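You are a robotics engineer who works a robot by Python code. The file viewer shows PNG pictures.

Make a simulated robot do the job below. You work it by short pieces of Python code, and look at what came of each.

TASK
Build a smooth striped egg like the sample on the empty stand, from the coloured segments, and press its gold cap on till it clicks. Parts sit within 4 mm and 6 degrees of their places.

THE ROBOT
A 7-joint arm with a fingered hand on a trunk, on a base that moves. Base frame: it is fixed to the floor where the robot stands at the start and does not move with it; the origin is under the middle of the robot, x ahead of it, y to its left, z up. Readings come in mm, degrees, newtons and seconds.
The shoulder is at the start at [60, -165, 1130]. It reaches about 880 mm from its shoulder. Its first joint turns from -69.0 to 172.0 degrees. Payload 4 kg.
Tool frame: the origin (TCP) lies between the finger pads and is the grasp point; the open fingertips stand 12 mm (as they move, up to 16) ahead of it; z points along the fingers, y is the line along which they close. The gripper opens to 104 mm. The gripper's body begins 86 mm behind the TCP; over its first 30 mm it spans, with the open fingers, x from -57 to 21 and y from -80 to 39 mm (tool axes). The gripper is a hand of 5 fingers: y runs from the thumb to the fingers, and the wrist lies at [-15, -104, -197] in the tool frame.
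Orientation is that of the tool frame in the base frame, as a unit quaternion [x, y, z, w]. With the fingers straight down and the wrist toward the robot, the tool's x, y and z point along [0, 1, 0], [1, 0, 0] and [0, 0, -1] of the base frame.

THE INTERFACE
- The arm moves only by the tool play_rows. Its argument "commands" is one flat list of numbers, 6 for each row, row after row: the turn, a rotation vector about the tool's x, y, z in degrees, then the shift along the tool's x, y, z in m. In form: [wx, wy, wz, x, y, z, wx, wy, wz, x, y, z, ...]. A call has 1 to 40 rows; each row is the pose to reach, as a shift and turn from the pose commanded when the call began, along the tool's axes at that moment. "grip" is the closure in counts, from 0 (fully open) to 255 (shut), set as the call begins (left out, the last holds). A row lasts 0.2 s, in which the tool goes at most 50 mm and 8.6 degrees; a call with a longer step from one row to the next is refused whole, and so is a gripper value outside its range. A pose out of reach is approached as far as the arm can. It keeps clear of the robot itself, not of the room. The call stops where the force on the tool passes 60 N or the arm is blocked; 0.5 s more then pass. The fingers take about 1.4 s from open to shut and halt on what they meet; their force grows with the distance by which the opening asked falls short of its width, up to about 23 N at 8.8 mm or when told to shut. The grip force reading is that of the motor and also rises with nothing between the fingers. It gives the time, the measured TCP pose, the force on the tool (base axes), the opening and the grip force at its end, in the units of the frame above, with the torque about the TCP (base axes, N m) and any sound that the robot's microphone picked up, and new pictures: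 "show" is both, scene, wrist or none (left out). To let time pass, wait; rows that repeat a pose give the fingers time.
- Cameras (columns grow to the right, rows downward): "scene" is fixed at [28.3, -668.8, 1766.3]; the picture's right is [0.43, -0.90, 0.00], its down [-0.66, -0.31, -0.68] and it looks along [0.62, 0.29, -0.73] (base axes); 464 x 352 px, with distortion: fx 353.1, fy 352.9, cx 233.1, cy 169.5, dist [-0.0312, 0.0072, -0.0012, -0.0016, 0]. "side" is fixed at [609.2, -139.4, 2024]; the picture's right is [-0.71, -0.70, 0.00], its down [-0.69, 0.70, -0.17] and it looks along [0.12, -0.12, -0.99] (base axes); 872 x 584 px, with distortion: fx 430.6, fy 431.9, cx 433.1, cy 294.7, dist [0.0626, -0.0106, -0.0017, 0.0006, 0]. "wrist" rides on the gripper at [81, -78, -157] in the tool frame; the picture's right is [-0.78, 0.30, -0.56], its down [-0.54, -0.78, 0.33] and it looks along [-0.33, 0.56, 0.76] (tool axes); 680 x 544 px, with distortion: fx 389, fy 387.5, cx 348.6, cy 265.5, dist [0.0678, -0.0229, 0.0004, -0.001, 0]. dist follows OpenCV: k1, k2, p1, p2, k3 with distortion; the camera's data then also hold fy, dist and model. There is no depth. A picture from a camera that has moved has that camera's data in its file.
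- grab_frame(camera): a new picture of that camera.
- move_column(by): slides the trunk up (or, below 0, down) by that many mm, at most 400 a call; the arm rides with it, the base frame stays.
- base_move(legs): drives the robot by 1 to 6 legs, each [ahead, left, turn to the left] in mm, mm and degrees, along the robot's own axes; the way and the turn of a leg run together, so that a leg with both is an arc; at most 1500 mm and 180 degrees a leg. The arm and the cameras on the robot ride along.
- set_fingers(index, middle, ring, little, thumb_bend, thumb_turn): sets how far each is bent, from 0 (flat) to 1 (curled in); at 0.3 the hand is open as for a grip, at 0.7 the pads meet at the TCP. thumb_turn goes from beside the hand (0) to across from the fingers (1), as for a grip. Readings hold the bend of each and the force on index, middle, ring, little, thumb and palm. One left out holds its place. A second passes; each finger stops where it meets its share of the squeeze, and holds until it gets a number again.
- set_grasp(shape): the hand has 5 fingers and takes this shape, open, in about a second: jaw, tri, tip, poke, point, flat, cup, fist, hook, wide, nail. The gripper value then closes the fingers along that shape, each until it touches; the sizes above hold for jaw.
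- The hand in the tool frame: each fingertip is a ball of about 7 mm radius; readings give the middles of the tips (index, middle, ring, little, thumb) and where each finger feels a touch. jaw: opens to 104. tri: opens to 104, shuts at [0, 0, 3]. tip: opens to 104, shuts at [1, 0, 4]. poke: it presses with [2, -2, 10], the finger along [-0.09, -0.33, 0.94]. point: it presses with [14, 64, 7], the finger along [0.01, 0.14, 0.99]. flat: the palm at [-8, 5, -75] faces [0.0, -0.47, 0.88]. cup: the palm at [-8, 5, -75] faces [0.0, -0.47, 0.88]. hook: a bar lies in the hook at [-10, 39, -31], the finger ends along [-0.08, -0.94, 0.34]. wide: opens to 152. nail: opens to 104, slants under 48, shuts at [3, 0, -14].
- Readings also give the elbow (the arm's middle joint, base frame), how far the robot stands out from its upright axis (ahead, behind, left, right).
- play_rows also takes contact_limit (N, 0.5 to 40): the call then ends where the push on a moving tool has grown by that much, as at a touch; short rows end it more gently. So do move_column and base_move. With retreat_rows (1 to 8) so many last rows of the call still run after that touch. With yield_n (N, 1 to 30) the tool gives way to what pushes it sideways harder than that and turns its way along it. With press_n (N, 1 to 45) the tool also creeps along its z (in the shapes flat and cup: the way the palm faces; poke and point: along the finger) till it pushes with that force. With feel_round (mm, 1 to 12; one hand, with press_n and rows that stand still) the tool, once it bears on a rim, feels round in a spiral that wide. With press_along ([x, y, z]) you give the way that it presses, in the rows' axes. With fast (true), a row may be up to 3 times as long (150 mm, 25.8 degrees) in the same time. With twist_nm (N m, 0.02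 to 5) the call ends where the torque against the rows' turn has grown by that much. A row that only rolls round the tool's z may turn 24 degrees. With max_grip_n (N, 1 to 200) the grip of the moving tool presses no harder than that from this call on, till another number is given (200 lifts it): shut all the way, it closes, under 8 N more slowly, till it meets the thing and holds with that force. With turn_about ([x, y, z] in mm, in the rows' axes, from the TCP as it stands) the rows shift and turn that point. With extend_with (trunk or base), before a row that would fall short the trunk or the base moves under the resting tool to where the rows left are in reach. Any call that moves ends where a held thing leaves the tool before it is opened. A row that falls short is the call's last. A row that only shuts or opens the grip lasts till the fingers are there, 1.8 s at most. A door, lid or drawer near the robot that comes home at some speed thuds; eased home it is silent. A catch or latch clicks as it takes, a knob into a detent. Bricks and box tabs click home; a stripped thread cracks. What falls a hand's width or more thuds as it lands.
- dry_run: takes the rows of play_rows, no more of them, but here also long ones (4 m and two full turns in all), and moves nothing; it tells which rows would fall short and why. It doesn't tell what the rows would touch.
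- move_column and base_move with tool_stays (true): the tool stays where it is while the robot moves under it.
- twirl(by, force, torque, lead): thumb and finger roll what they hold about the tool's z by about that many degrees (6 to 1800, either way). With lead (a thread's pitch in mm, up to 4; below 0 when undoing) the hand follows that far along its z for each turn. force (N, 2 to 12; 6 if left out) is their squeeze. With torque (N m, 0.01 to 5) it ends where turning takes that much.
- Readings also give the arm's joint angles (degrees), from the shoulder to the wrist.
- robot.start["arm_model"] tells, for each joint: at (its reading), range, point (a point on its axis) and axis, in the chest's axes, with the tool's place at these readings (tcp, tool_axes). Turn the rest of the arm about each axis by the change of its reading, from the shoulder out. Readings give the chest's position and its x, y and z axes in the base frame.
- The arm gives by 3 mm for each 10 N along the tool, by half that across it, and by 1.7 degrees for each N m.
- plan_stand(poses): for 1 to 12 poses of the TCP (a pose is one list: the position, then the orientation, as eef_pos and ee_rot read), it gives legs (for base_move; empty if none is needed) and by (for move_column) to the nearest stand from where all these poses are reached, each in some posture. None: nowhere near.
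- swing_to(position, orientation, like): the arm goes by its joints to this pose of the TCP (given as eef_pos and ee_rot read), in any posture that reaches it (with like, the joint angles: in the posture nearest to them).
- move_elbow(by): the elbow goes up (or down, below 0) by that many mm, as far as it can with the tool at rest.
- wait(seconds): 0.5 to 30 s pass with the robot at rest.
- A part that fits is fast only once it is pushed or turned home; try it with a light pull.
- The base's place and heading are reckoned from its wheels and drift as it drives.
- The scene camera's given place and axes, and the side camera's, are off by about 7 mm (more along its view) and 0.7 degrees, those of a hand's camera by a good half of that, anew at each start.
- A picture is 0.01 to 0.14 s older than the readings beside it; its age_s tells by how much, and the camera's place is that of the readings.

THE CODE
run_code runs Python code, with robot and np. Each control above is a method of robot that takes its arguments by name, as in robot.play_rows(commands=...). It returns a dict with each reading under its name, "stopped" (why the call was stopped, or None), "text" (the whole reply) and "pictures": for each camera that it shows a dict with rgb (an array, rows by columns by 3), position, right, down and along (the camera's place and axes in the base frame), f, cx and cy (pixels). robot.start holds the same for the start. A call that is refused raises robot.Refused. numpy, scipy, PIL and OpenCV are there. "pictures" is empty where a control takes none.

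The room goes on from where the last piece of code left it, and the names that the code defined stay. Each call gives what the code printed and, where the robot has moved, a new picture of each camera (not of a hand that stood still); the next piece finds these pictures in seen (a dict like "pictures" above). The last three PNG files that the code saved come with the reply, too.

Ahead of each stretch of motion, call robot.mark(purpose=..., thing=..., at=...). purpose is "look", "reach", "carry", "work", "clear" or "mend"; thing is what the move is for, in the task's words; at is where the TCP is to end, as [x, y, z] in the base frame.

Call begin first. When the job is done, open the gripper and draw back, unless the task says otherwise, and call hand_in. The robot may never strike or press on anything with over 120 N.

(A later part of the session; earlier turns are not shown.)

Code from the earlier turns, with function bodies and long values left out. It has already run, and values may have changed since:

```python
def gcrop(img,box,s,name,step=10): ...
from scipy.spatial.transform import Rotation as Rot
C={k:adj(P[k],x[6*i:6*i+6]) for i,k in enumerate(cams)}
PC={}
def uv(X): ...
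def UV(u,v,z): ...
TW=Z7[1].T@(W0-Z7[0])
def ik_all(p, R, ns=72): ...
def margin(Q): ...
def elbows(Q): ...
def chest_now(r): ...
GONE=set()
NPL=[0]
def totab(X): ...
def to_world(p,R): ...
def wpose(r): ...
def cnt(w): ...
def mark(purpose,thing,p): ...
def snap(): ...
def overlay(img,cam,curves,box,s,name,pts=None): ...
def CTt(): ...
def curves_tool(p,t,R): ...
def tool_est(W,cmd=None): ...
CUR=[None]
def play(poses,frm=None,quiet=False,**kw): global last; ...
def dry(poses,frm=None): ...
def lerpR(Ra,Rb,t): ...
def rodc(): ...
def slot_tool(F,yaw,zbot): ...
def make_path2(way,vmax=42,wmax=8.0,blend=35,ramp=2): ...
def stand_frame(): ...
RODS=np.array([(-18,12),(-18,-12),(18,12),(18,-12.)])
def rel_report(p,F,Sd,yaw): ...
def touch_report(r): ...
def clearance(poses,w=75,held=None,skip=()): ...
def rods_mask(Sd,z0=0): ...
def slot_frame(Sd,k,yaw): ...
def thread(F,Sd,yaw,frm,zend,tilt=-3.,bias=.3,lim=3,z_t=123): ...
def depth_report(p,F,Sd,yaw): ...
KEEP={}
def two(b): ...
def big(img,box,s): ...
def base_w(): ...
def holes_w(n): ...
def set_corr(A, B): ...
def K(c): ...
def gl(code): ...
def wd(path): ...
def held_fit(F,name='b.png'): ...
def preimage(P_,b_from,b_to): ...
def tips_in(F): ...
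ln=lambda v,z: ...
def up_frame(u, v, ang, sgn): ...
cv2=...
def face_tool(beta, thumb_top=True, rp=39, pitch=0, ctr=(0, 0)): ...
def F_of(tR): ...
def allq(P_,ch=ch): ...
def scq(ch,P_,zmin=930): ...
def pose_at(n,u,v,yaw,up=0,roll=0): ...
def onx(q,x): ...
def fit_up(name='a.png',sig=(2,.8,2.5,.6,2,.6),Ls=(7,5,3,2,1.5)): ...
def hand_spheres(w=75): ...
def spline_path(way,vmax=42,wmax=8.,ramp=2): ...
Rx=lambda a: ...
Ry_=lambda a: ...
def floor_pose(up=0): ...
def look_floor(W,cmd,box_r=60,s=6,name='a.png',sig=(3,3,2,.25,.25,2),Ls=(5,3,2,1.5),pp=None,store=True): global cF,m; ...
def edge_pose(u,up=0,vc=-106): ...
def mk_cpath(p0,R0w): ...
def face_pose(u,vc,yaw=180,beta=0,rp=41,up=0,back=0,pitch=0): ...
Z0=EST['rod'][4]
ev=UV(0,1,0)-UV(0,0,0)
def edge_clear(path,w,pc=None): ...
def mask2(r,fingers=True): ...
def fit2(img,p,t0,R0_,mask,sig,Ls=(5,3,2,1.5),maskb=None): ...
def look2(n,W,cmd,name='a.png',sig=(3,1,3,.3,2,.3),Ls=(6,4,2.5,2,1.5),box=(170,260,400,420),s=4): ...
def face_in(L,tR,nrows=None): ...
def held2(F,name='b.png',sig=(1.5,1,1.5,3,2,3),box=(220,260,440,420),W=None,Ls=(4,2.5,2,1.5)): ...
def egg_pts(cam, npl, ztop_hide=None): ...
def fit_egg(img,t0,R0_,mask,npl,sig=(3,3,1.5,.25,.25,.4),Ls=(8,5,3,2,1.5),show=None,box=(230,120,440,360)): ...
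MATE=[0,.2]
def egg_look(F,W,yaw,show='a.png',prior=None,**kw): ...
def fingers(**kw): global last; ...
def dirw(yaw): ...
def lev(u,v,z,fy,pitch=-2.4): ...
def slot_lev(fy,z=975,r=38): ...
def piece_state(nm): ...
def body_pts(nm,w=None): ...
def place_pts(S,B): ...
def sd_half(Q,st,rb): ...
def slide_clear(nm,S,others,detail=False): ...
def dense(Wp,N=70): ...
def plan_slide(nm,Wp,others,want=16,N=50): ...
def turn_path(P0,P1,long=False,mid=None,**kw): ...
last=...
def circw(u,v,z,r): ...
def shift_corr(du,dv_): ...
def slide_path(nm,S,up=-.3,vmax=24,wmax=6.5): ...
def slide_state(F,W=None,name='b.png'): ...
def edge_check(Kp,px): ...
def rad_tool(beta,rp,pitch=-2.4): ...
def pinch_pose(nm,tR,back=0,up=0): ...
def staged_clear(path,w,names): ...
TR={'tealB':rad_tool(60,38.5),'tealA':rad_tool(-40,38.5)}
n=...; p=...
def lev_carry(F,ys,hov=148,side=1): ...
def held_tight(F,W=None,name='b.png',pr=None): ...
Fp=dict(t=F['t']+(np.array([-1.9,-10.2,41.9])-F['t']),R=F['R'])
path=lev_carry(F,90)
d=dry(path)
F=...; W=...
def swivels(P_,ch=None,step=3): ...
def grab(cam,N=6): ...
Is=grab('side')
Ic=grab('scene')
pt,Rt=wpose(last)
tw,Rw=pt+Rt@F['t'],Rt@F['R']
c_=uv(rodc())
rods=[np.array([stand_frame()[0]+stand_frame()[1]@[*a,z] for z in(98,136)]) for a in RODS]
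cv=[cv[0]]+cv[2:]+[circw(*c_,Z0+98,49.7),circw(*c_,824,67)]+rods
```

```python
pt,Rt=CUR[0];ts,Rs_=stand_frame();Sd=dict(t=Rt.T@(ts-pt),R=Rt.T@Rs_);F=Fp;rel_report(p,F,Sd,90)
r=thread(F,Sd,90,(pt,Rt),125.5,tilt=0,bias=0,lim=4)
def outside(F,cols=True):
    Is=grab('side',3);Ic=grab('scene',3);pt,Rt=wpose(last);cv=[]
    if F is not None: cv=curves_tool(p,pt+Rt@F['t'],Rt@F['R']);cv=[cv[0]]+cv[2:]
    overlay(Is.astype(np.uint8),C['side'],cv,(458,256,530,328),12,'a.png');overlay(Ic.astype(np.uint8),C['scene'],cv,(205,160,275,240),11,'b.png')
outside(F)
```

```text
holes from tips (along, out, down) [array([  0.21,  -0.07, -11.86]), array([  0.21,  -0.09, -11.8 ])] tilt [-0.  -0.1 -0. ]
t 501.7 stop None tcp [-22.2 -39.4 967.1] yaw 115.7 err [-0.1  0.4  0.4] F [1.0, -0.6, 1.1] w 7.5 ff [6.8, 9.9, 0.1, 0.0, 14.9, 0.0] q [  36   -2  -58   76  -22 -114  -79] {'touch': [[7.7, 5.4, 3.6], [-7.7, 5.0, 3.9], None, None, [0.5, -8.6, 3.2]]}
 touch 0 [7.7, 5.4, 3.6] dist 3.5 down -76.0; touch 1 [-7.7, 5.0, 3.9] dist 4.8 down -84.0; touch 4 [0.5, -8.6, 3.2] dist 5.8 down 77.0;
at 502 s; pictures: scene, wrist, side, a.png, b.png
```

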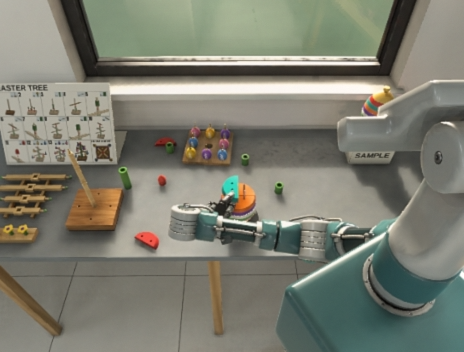

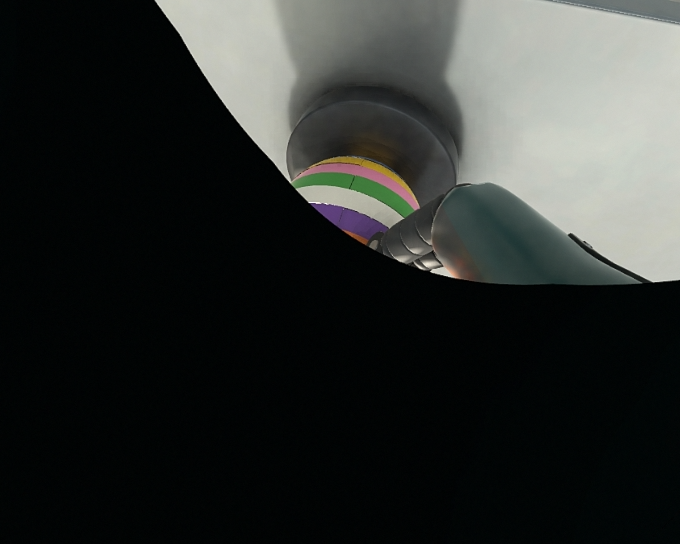

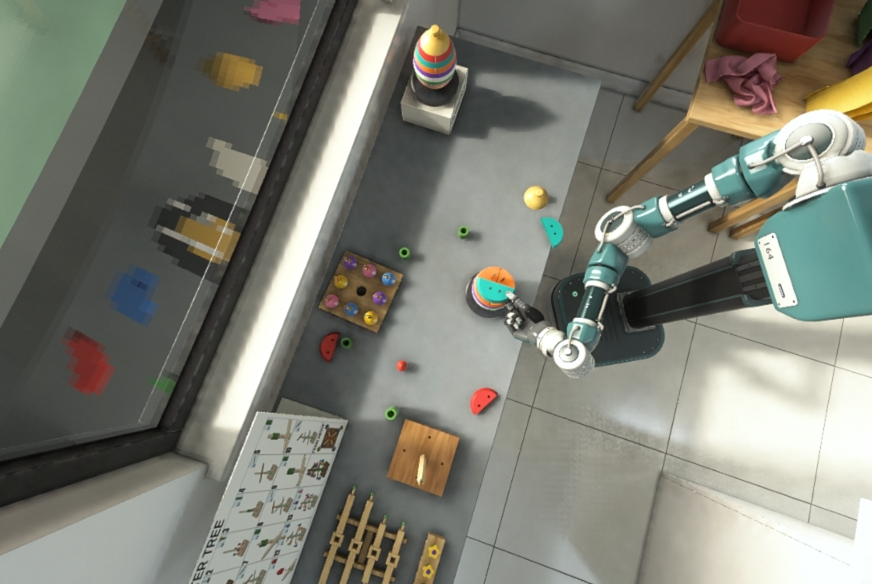

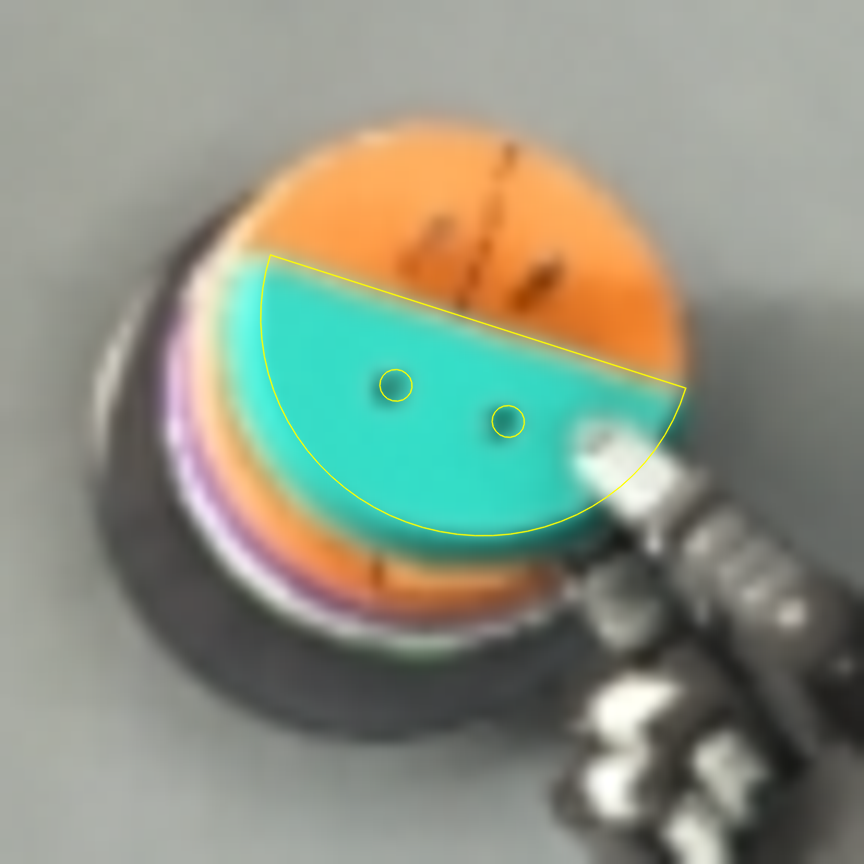

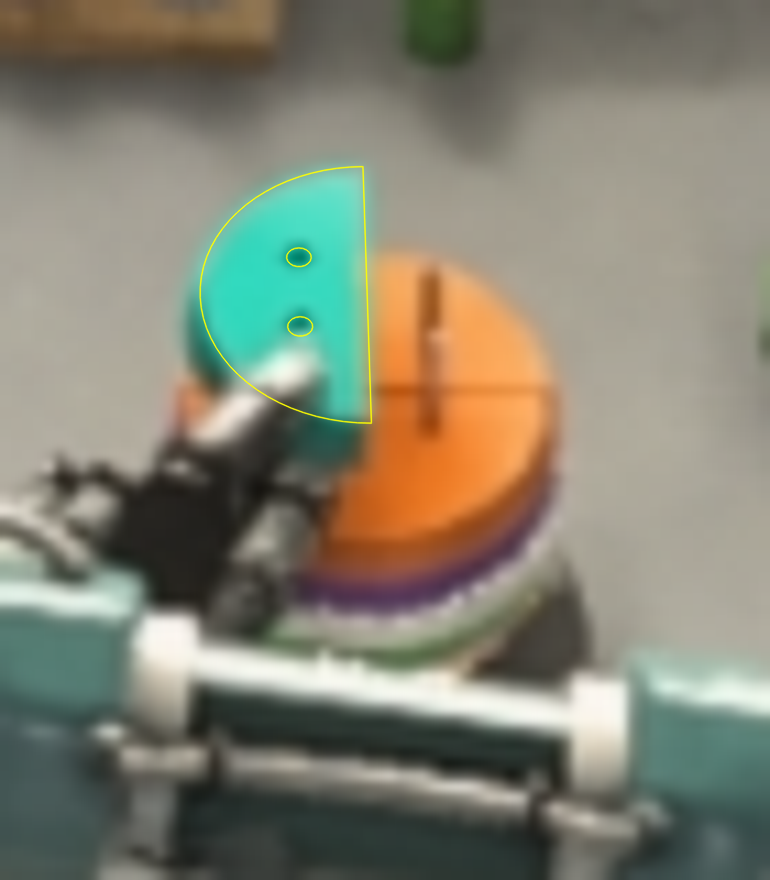

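```python
def ride_path(rim,zr,c0=None,amax=32,gap=12.9):
    c0=c0 or wpose(last);out=-c0[1][:,2]*[1,1,0];out/=np.linalg.norm(out);T=[c0[0]+c0[1]@np.array(last['fingertips'][k]) for k in(0,1)]
    r0=min(np.linalg.norm((t-rodc())[:2]) for t in T);z0=min(t[2] for t in T)-Z0;pr=[];a=0
    for a in np.r_[.7,2.5,np.arange(5.5,amax+1,3.5)]:
        z=max(zr+gap+.73*(rim-r0-a),zr+3);pr.append((a,min(0,max(z-z0,(pr[-1][1] if pr else 0)-3.5))))
    print('tips r',round(r0,1),'z',round(z0,1),np.round(pr,1).tolist());return [(c0[0]+out*a+[0,0,z],c0[1]) for a,z in pr],c0
path,c0=ride_path(49.7,98);d=dry(path,c0);print(d[:300])
if 'every row' in d:
    r=fingers(thumb_bend=round(last['bend'][4]-.09,2));r=play(path,frm=c0,contact_limit=3);outside(None)
```

```text
tips r 39.0 z 121.1 [[0.7, -2.9], [2.5, -4.2], [5.5, -6.4], [9.0, -9.0], [12.5, -11.5], [16.0, -14.1], [19.5, -16.6], [23.0, -19.2], [26.5, -20.1], [30.0, -20.1]]
every row is in reach
t 502.7 [0.68, 0.68, 1.0, 1.0, 0.58, 1.0] [8.0, 8.8, 4.5] [-7.5, 9.2, 4.1] [-1.8, -26.1, 3.0] [0.2, 1.5, 0.0, 0.1, 0.1, 0.0] [-1.1, -0.7, -0.1]
t 505.1 stop None tcp [-38.3 -65.8 946.3] yaw 119.3 err [-0.9  0.  -0.7] F [-0.5, -0.1, -0.1] w 21.6 ff [0.0, 0.1, 0.0, 0.0, 0.1, 0.0] q [  39   -3  -66   72  -14 -115  -70] {}
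at 505 s; pictures: scene, wrist, side, a.png, b.png
```

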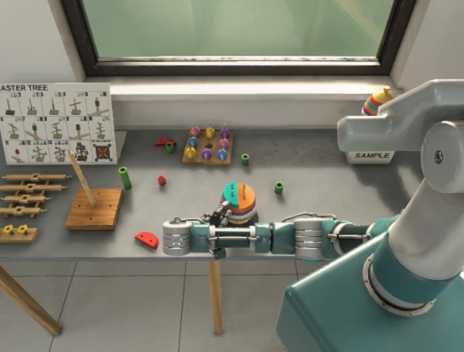

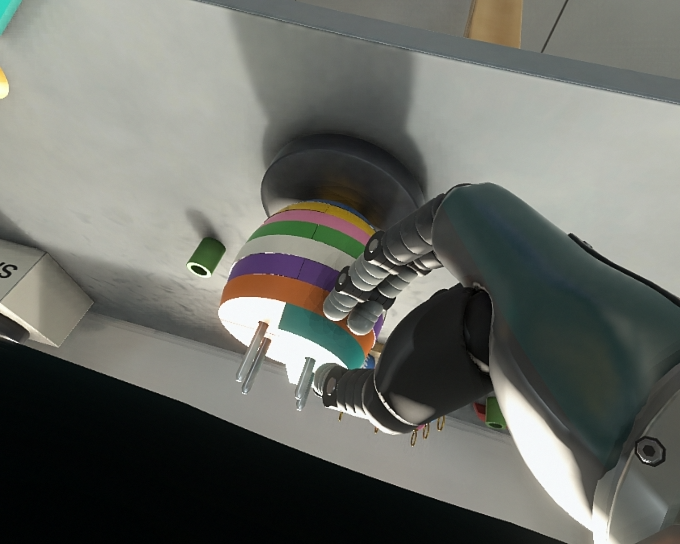

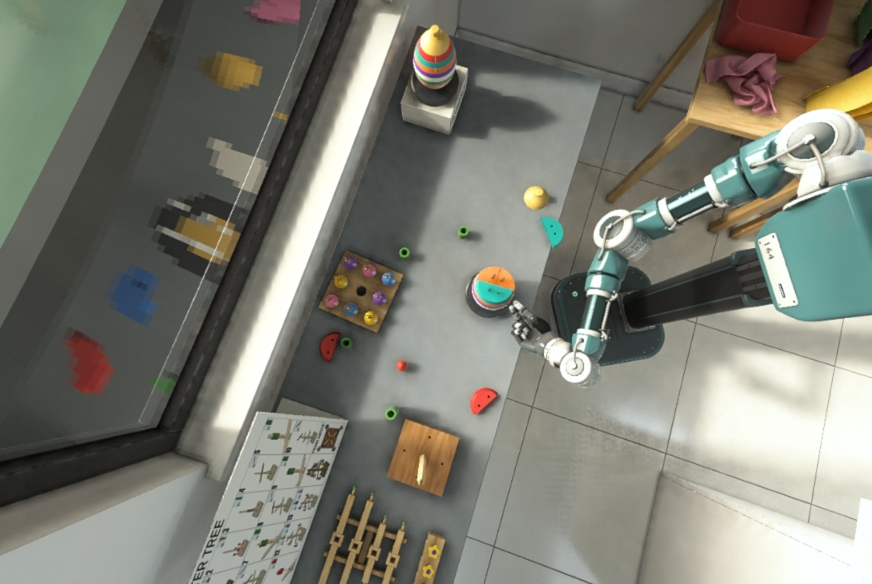

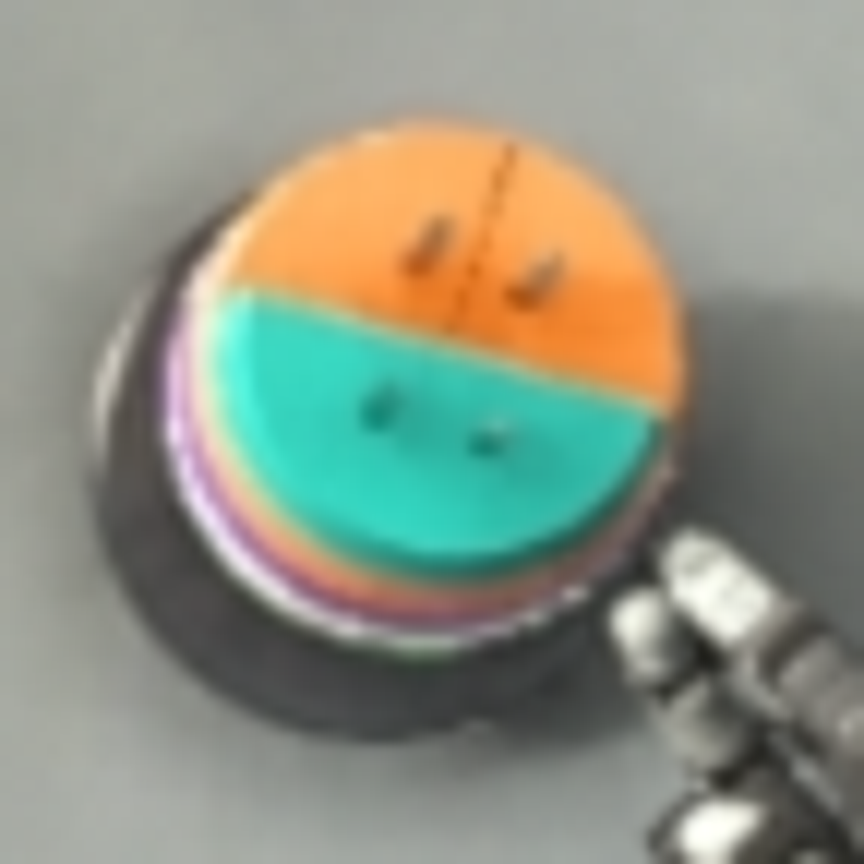

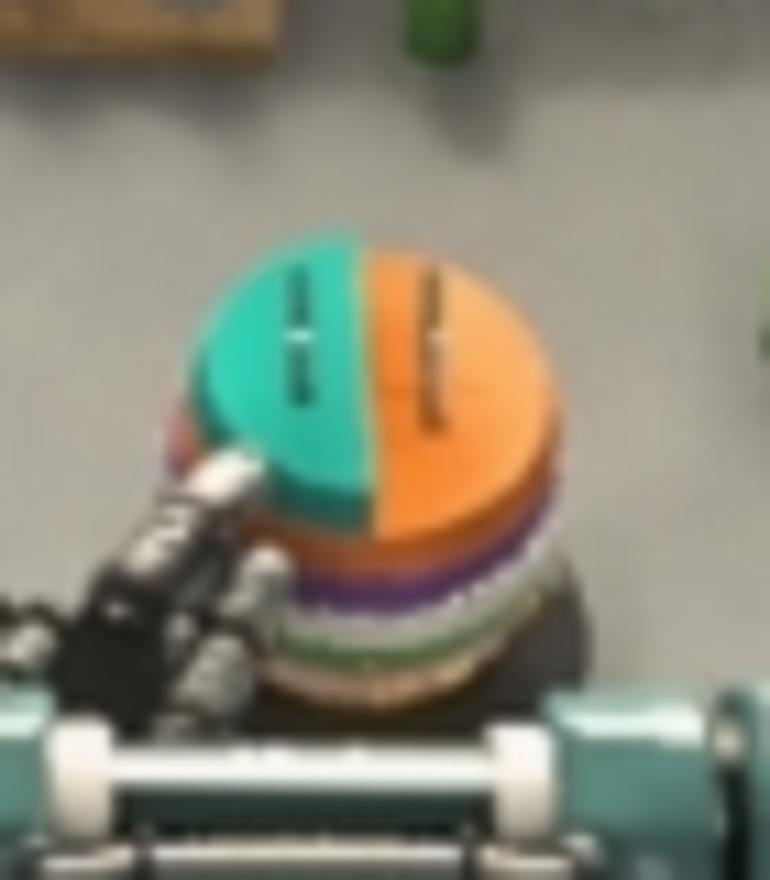

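```python
NPL[0]=15;MATE[:]=[90,0.]
W=snap();pt,Rt=tool_est(W,CUR[0]);ts,Rs_=stand_frame();mk=mask2(last)
cv2.fillPoly(mk,[np.array([(0,335),(200,395),(560,495),(560,544),(0,544)])],1)
Sd=fit_egg(W['rgb'],Rt.T@(ts-pt),Rt.T@Rs_,mk,15,show='a.png',box=(200,190,420,430));print(Sd['x'].round(2),Sd['n'],Sd['nin'],Sd['res'])
tp,Rp=slot_frame(Sd,7,90);G=fit2(W['rgb'],p,tp,Rp,mk|rods_mask(Sd,112),(1,.4,1,.3,2,.3),Ls=(3,2,1.5))
print(G['n'],G['nin'],(Rp.T@(G['t']-tp)).round(2),np.degrees(Rot.from_matrix(Rp.T@G['R']).as_rotvec()).round(2),G['sd'].round(2))
overlay(W['rgb'],CTt(),curves_tool(p,G['t'],G['R']),(260,285,380,405),8,'b.png')
Is=grab('side',4);gcrop(Is.astype(np.uint8),(470,268,520,305),20,'c.png',5)
```

```text
[ 0.17 -0.    0.69 -0.11 -0.16 -0.32] 252 217 {4: (30, 0.35, 0.35), 5: (29, -0.17, 0.27), 6: (35, -0.13, 0.22), 7: (75, 0.05, 0.24), 20: (19, 0.08, 0.15), 21: (17, -0.95, 1.11), 30: (7, 0.28, 0.28), 31: (9, -0.22, 0.22), 32: (16, 0.23, 0.36), 33: (15, -0.29, 0.29)}
88 84 [-1.4  -0.23  0.6 ] [-0.1  -0.1  -1.94] [0.15 0.15 0.34 0.13 0.12 0.13]
at 505 s; pictures: a.png, b.png, c.png
```

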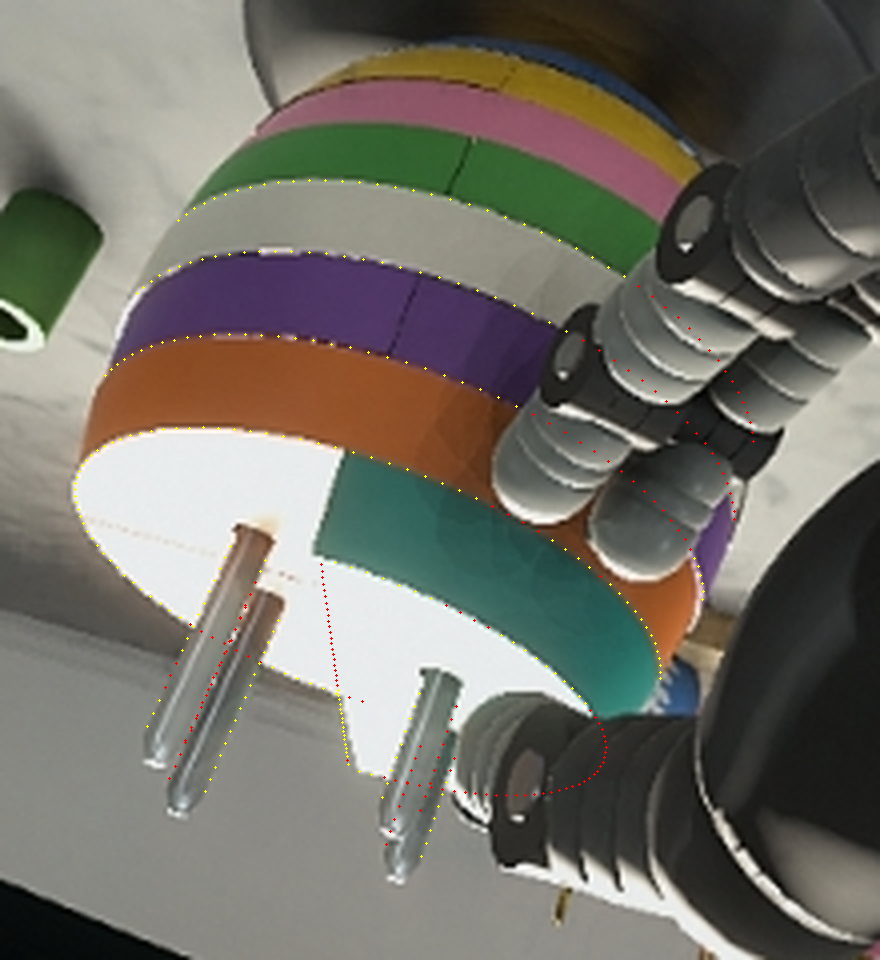

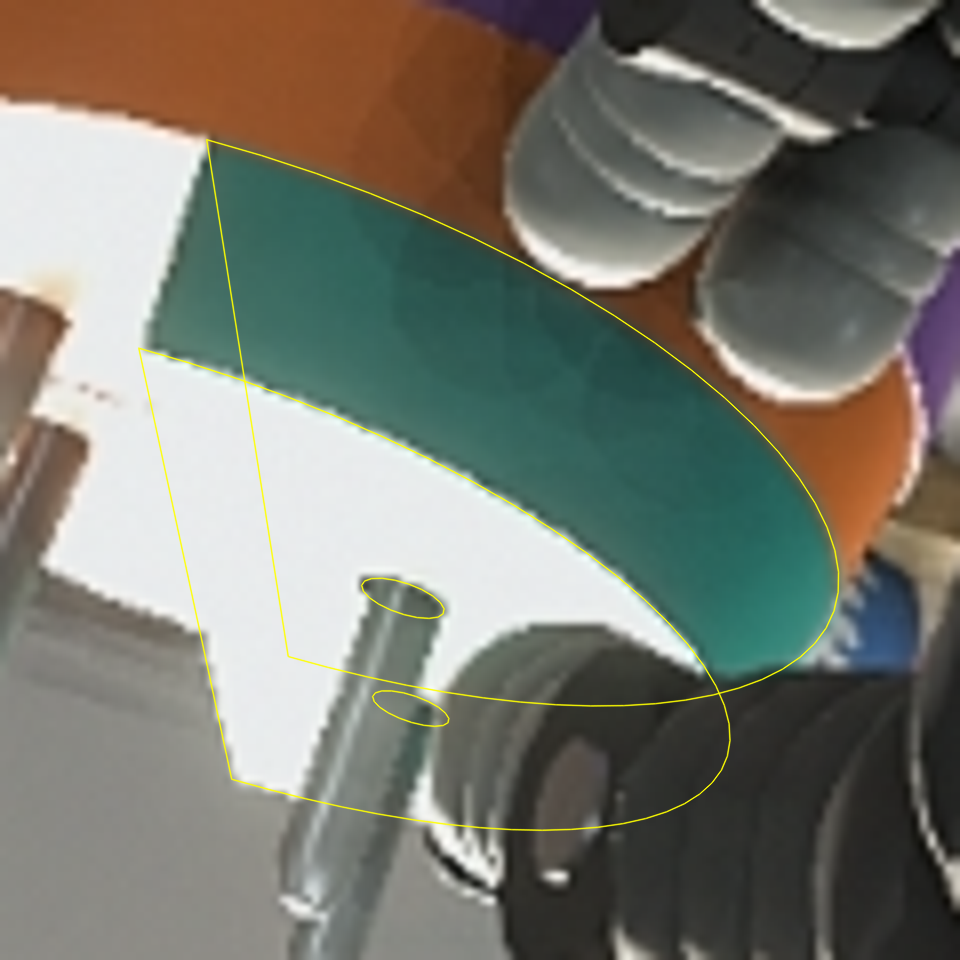

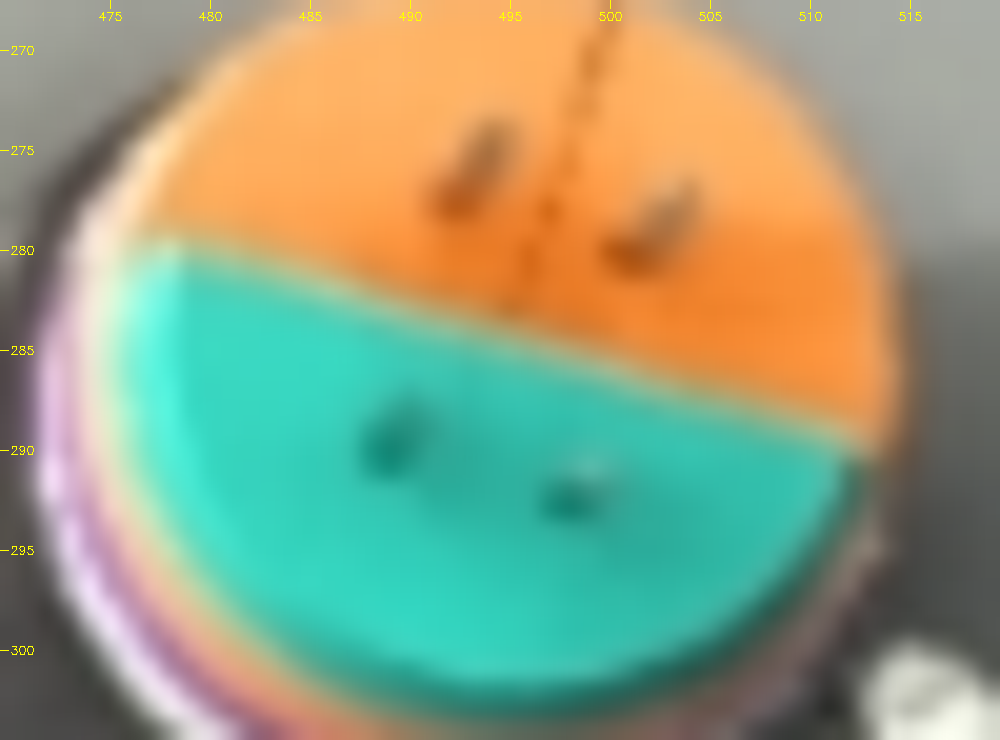

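```python
n='tealA';p=PC[n];TR[n]=rad_tool(-45,38.5);c0=CUR[0];Pb=pinch_pose(n,TR[n],42);out=-c0[1][:,2]*[1,1,0]
path=make_path2([c0,(c0[0]+out*45,c0[1]),(UV(90,-215,885),lerpR(c0[1],Pb[1],.7)),(Pb[0]-ev*12+[0,0,8],Pb[1]),Pb],blend=[35,70,10]);d=dry(path)
print(len(path),d[:300],staged_clear(path,32,('tealA',)),clearance(path[1:],32,skip=('table',)))
swivels(slot_tool(F_of(TR[n]),270,Z0+148),step=4)
if 'every row' in d:
    mark('reach','teal segment',pinch_pose(n,TR[n])[0]);r=play(path,grip=cnt(32));W=snap();L1=look2(n,W,CUR[0])
```

```text
12 every row is in reach [96, 94, 85, 81, 80, 82, 80, 76, 56, 40, 34, 24] {}
([301, -436, 980], [-6, -1, -3, 123, 10, -67, 165], 6, 'los', 106, 'cam', 106)
([410, -344, 1005], [-2, 24, -20, 123, 11, -62, -165], 6, 'los', 106, 'cam', 106)
([456, -272, 1052], [8, 39, -35, 123, 9, -59, -145], 21, 'los', 105, 'cam', 105)
([473, -202, 1117], [25, 51, -58, 123, 7, -56, -124], 21, 'los', 101, 'cam', 101)
([459, -142, 1192], [52, 56, -90, 123, 3, -55, -102], 21, 'los', 96, 'cam', 96)
([417, -98, 1268], [80, 51, -123, 123, -1, -54, -80], 21, 'los', 96, 'cam', 96)
([351, -78, 1335], [97, 39, -146, 123, -5, -55, -58], 1, 'los', 99, 'cam', 99)
t 507.9 stop None tcp [ 217.3 -192.9  808.4] yaw 177.1 err [ 0.3 -1.5  1.6] F [-0.3, 0.6, 0.1] w 32.1 ff [0.0, 0.1, 0.0, 0.1, 0.0, 0.0] q [-11  34 -61 109 -44 -86 -72] {}
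tealA shift [-0.9  0.8  0.1] dyaw 0.47 n 162 162 med 0.13 sd [0.12 0.12 0.34 0.1  0.38 0.09]
at 508 s; pictures: scene, wrist, side, a.png
```

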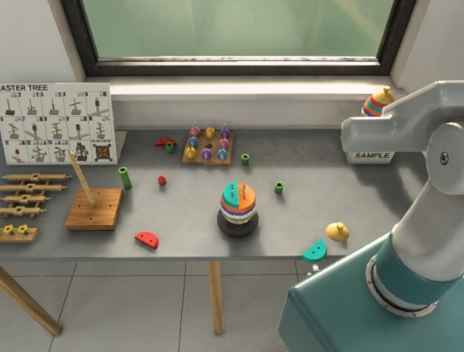

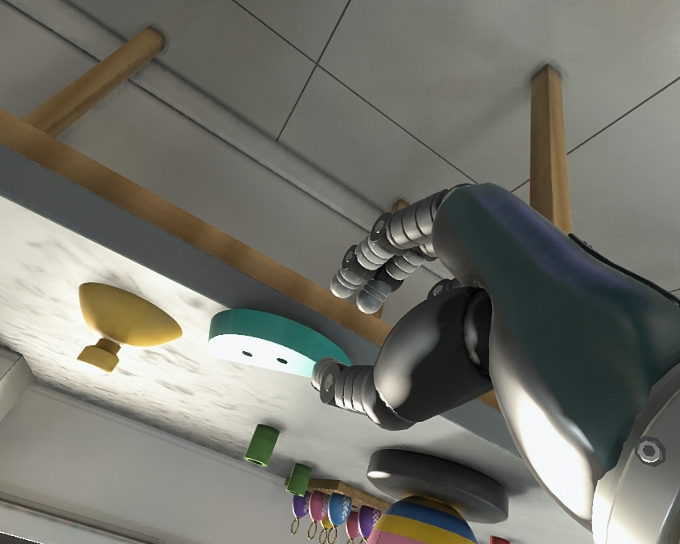

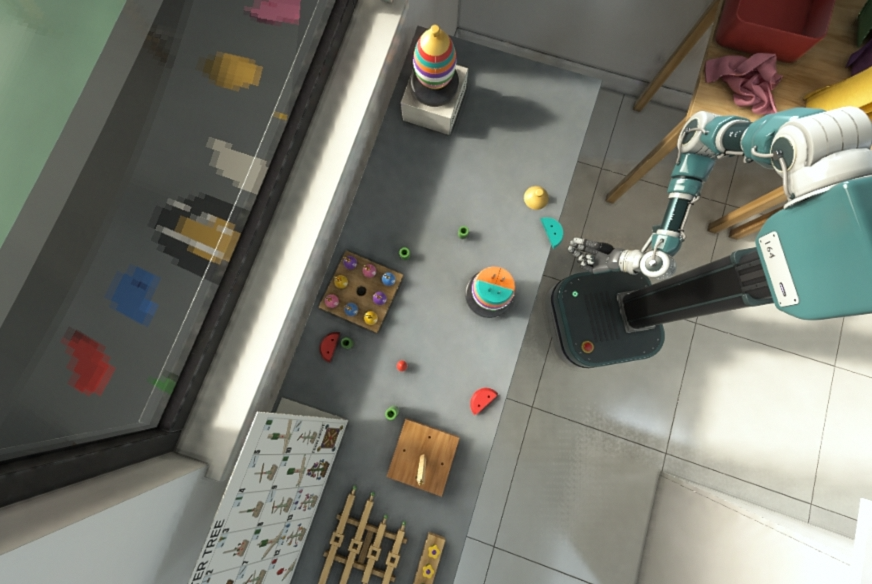

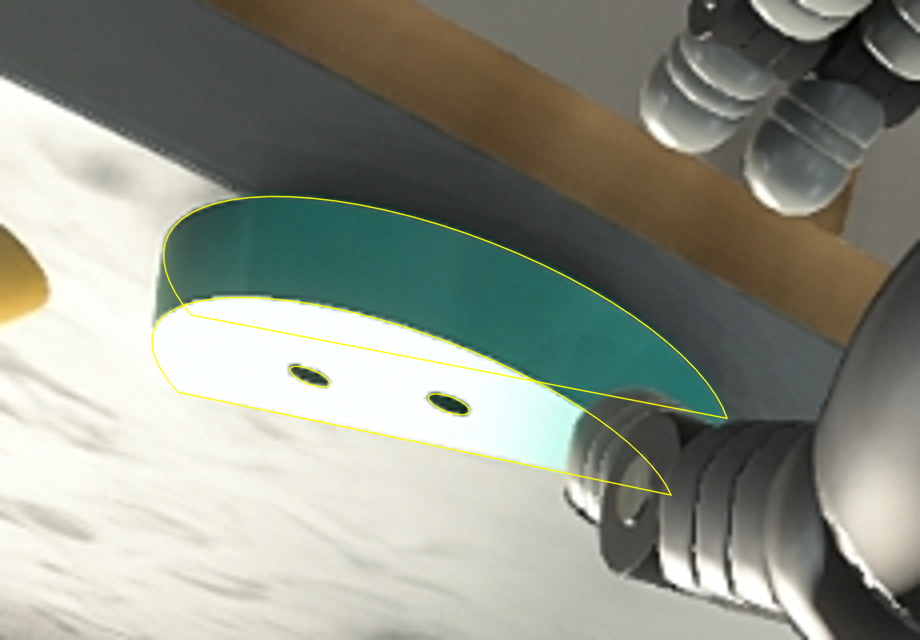

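```python
KEEP['cap_side']=(W,L1['pt'],L1['Rt'])
PC[n]['c']=L1['c'];PC[n]['m']=L1['m'];r=face_in(L1,TR[n]);W=snap()
L2=look2(n,W,CUR[0],None,Ls=(4,2.5,2,1.5));ti=tips_in(L2);print(ti.round(1),np.hypot(ti[:,0],ti[:,1]).round(1));KEEP['cap_side2']=(W,L2['pt'],L2['Rt'])
if not r['stopped'] and abs(ti[:,2]@[.25,.25,.5]-7)<1.5 and np.hypot(*ti[2,:2])<40.5:
    r=play([CUR[0]]*6,grip=cnt(1),max_grip_n=15);touch_report(r);F=held2(L2,sig=(1,1.5,.6,3,2,3))
    path=lev_carry(F,270);d=dry(path);cl=clearance(path[2:],11,(p,F),skip=('table',));print(len(path),d[:300],cl)
```

```text
t 510.5 stop None tcp [ 219.3 -150.3  807.7] yaw 175.8 err [-0.4 -0.1  0.8] F [0.0, -1.3, -0.5] w 32.1 ff [0.0, 0.1, 0.0, 0.0, 0.0, 0.1] q [ -8  36 -58 108 -39 -82 -74] {}
tealA shift [ 1.  -0.4  0.2] dyaw -0.09 n 161 159 med 0.11 sd [0.1  0.12 0.27 0.1  0.3  0.09]
[[-21.1  33.7  30.1]
 [-33.3  20.4  30. ]
 [-26.1  26.5 -16.9]] [39.8 39.1 37.1]
t 512.8 stop None tcp [ 219.4 -150.4  807.7] yaw 176.2 err [-0.4 -0.2  0.8] F [-0.5, -0.8, 0.3] w 8.6 ff [8.3, 6.0, 0.1, 0.1, 14.1, 0.0] q [ -8  36 -58 108 -39 -82 -74] {'mean force': [0.09, 0.0, -0.02], 'touch': [[9.9, 6.3, 4.1], [-8.5, 7.3, 2.5], None, None, [0.4, -7.8, 3.3]]}
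 touch 0 [9.9, 6.3, 4.1] dist 3.5 down -83.0; touch 1 [-8.5, 7.3, 2.5] dist 3.8 down -84.0; touch 4 [0.4, -7.8, 3.3] dist 5.1 down 85.0;
held [ -1.3 -10.9  40.4] moved [-1.8 -2.5 -0.9] turned [ 3.6  0.2 -7.4] 92 59 tips [[-22.8, 33.0, 16.9], [-34.9, 18.8, 18.9], [-28.4, 23.3, -5.3]]
11 every row is in reach {'rods': (9, 'row', 8, 'sph', 0), 'egg': (13, 'row', 8, 'sph', 4)}
at 513 s; pictures: scene, wrist, side, b.png
```

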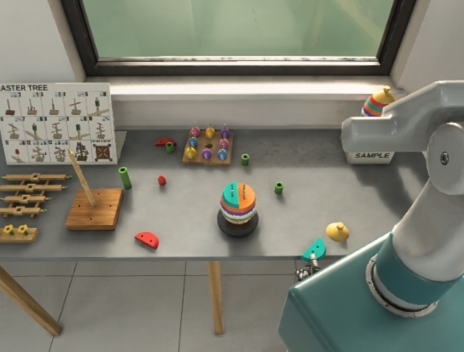

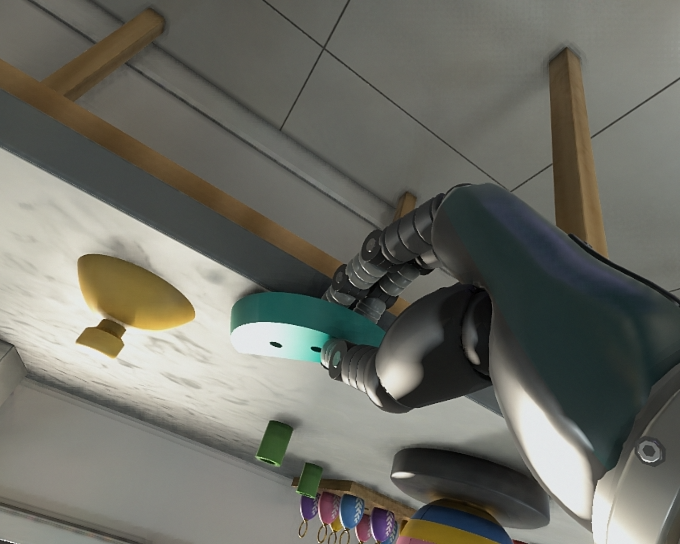

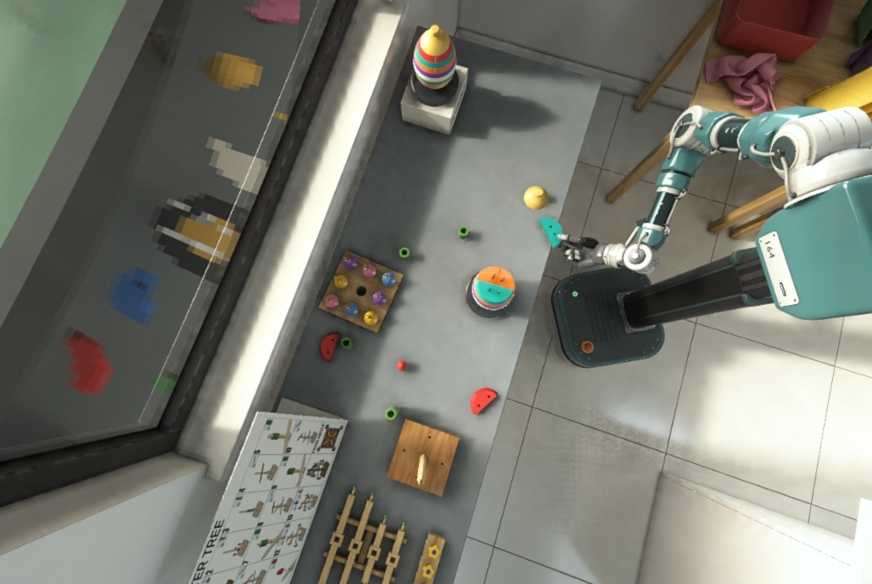

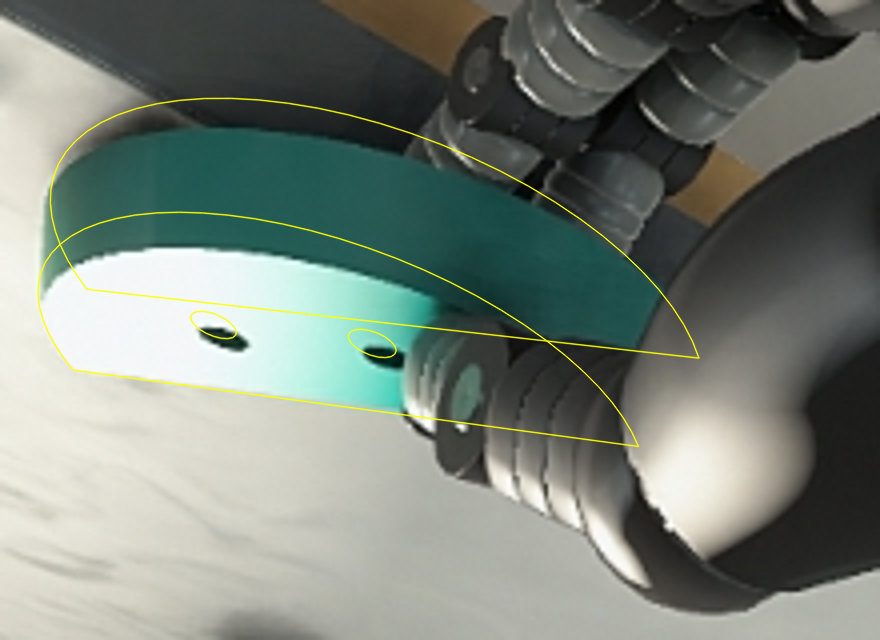

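```python
def held_multi(F0,W=None,name='b.png',rolls=(-6,-3,0,3),pits=(-4,-1.5,1)):
    W=W or snap();res=[];ctr=np.array([0,-2,3.5])
    for a in rolls:
        for b in pits:
            dR=Rot.from_rotvec(np.radians([b,0,a])).as_matrix()
            G=fit2(W['rgb'],p,ctr+dR@(F0['t']-ctr),dR@F0['R'],mask2(last,False),(1.2,1.5,.8,3,2,3),(5,3,2,1.5));res.append(G)
    G=max(res,key=lambda g:g['nin']);print(sorted([g['nin'] for g in res])[::-1])
    print('held',G['t'].round(1),'moved',(G['t']-F0['t']).round(1),'turned(tool axes)',np.degrees(Rot.from_matrix(G['R']@F0['R'].T).as_rotvec()).round(1),G['n'],G['nin'],'tips',tips_in(G).round(1).tolist())
    if name: overlay(W['rgb'],CTt(),curves_tool(p,G['t'],G['R']),(220,260,440,420),4,name)
    return G
F=held_multi(L2);print(last['fingertips'])
```

```text
[137, 137, 136, 62, 60, 55, 54, 51, 51, 38, 29, 25]
held [-3.3 -9.9 41.2] moved [-3.8 -1.5 -0.1] turned(tool axes) [-0.2 -4.  -3.5] 141 137 tips [[-20.7, 34.3, 18.8], [-33.6, 20.7, 19.0], [-26.1, 27.4, -4.4]]
[[10.1, 9.8, 3.9], [-8.6, 11.1, 3.1], [-24.8, -7.0, -63.0], [-36.0, -7.6, -68.0], [0.0, -12.9, 3.3]]
at 513 s; pictures: b.png
```

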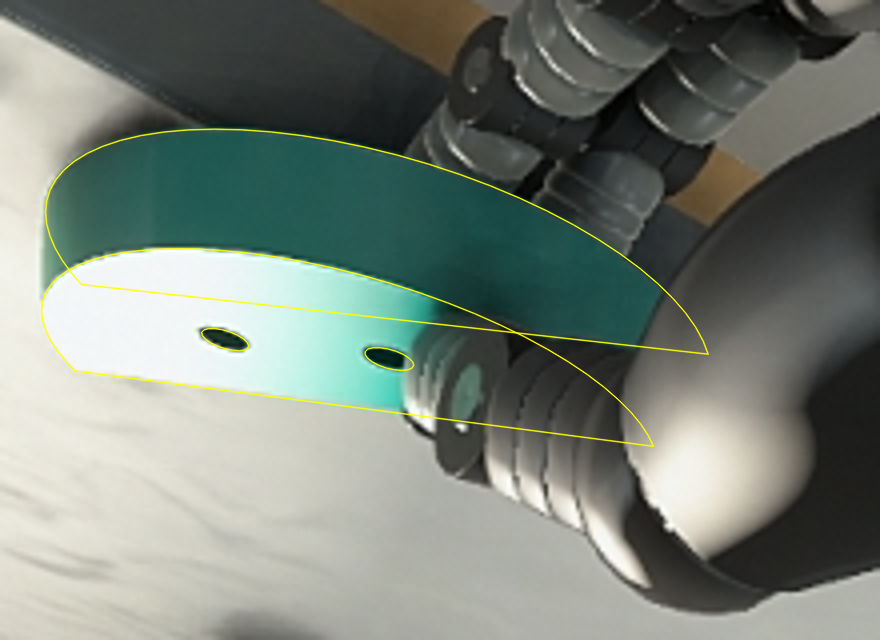

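```python
path=lev_carry(F,271);d=dry(path);cl=clearance(path[2:],11,(p,F),skip=('table',));print(len(path),d[:300],cl)
if 'every row' in d:
    mark('carry','teal segment',slot_tool(F,271,Z0+125)[0]);r=play(path);GONE.add(n);MATE[:]=[91.8,-.1]
    W=snap();F=held2(F,W=W,sig=(1,1,1,2,2,2));Sd,pt,Rt=egg_look(F,W,271)
```

```text
11 every row is in reach {'rods': (8, 'row', 8, 'sph', 0), 'egg': (13, 'row', 8, 'sph', 4)}
t 515.5 stop None tcp [ 28.  -30.5 989.8] yaw 171.9 err [ 0.9  1.  -0.1] F [0.2, 0.0, -0.5] w 7.3 ff [8.9, 5.3, 0.0, 0.0, 14.0, 0.0] q [  23   48  -55  123    7  -58 -122] {'touch': [[9.2, 6.4, 3.7], [-9.5, 5.9, 2.9], None, None, [0.5, -7.5, 3.1]]}
held [-3.3 -9.1 41.7] moved [0.  0.8 0.5] turned [ 1.2 -3.3 -0.9] 139 134 tips [[-19.6, 33.0, 18.8], [-33.2, 20.9, 19.6], [-26.1, 27.9, -4.3]]
stand [ 1.33  0.44  1.39  0.05  0.35 -0.79] 223 163 [0.32 0.15 0.32 0.16 0.16 0.28] {4: (39, 0.2, 0.42), 5: (44, -1.09, 1.18), 6: (39, 0.3, 0.37), 7: (44, 0.35, 0.35), 21: (20, 0.13, 0.24), 32: (24, 0.02, 0.16), 33: (13, -0.7, 0.7)}
holes from tips (along, out, down) [array([ 0.14, -1.39, -9.8 ]), array([ 0.08, -2.12, -8.34])] tilt [ 0.7 -3.5 -1.7]
at 515 s; pictures: scene, wrist, side, b.png, a.png
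```

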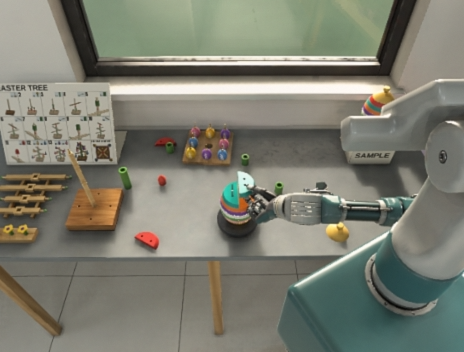

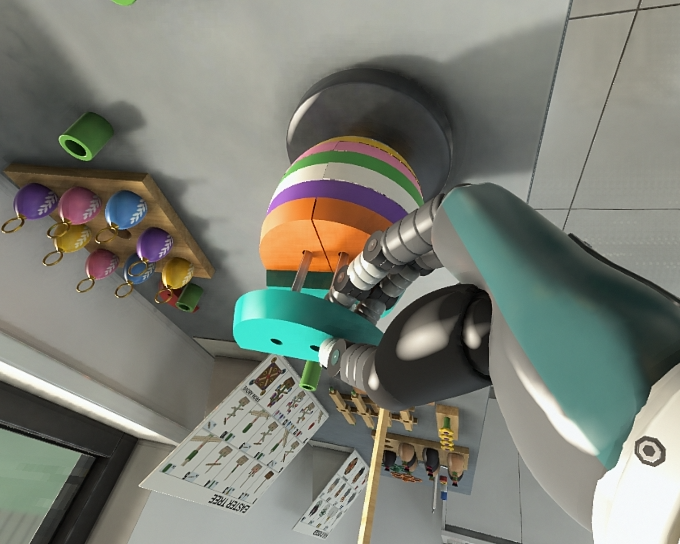

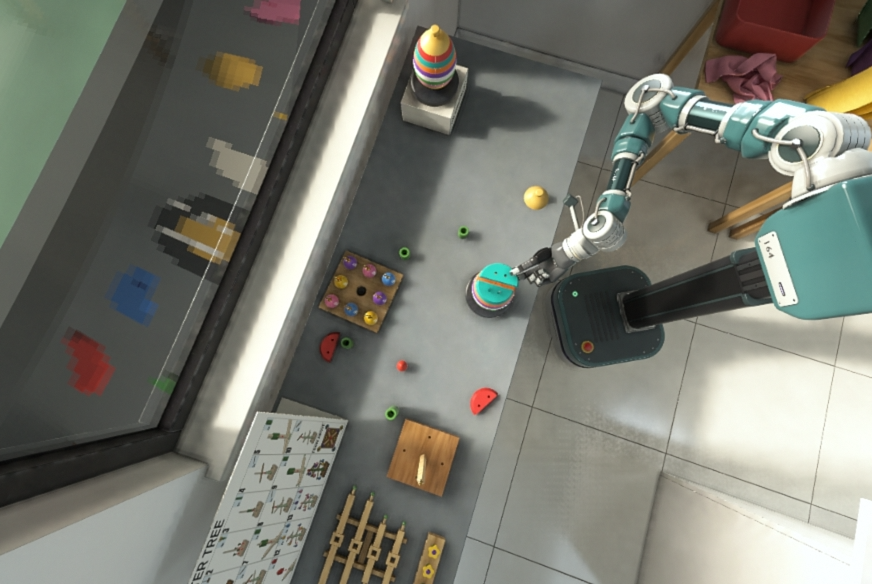

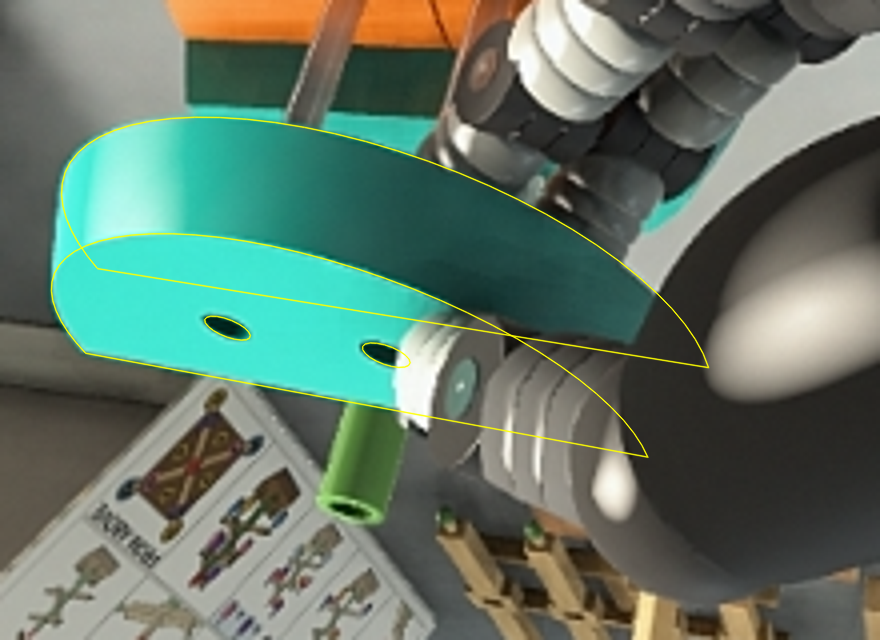

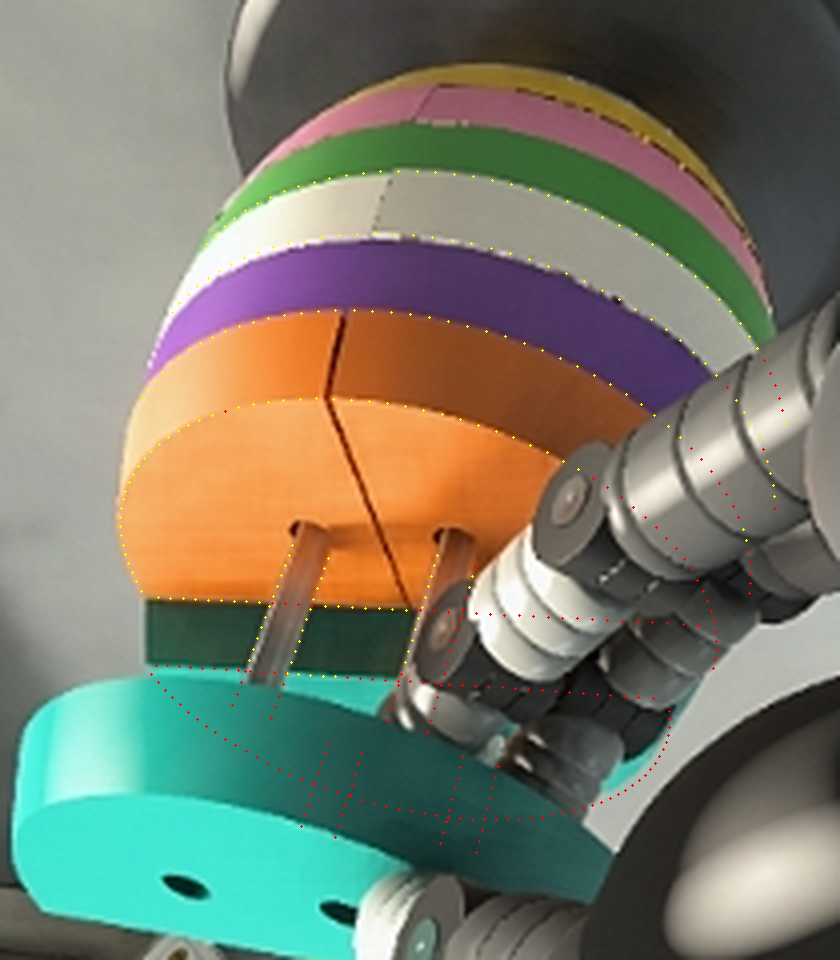

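```python
r=thread(F,Sd,271,(pt,Rt),125.5,tilt=0,bias=0,lim=4)
W=snap();F=held2(F,W=W,sig=(1,1,1,2,2,2));Sd,pt,Rt=egg_look(F,W,271,prior=(pt+Rt@Sd['t'],Rt@Sd['R']));depth_report(p,F,Sd,270)
```

```text
t 517.8 stop None tcp [ 28.9 -31.  968.2] yaw 173.7 err [ 0.6  1.  -0.1] F [-0.3, 0.2, 0.6] w 7.4 ff [8.6, 8.4, 0.0, 0.0, 15.1, 0.0] q [  20   46  -56  120   -2  -58 -120] {'touch': [[9.4, 6.2, 4.1], [-9.7, 6.0, 2.7], None, None, [-0.8, -8.0, 3.1]]}
 touch 0 [9.4, 6.2, 4.1] dist 4.0 down -71.0; touch 1 [-9.7, 6.0, 2.7] dist 4.7 down -80.0; touch 4 [-0.8, -8.0, 3.1] dist 4.7 down 77.0;
held [-4.1 -9.3 41.6] moved [-0.8 -0.1 -0.1] turned [-0.1  0.5 -0.8] 139 126 tips [[-21.9, 33.5, 18.7], [-33.3, 20.7, 19.0], [-27.0, 27.6, -4.0]]
stand [-0.18 -0.16 -1.26  0.18  0.14  0.13] 144 91 [0.5  0.32 0.47 0.19 0.19 0.38] {4: (36, 0.66, 0.76), 5: (36, -1.07, 1.13), 6: (29, 0.24, 0.27), 7: (37, 0.16, 0.16), 21: (2, 0.78, 0.78), 32: (4, -0.66, 0.73)}
holes from tips (along, out, down) [array([ 0.35, -0.24,  8.76]), array([ 0.35, -0.61,  8.64])] tilt [-0.2  0.3 -0.9]
hole offsets top [array([ 0.6, -0.1]), array([ 0.6, -0.9])] bottom [array([ 0.7, -0. ]), array([ 0.6, -0.8])]
at 518 s; pictures: scene, wrist, side, b.png, a.png
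```

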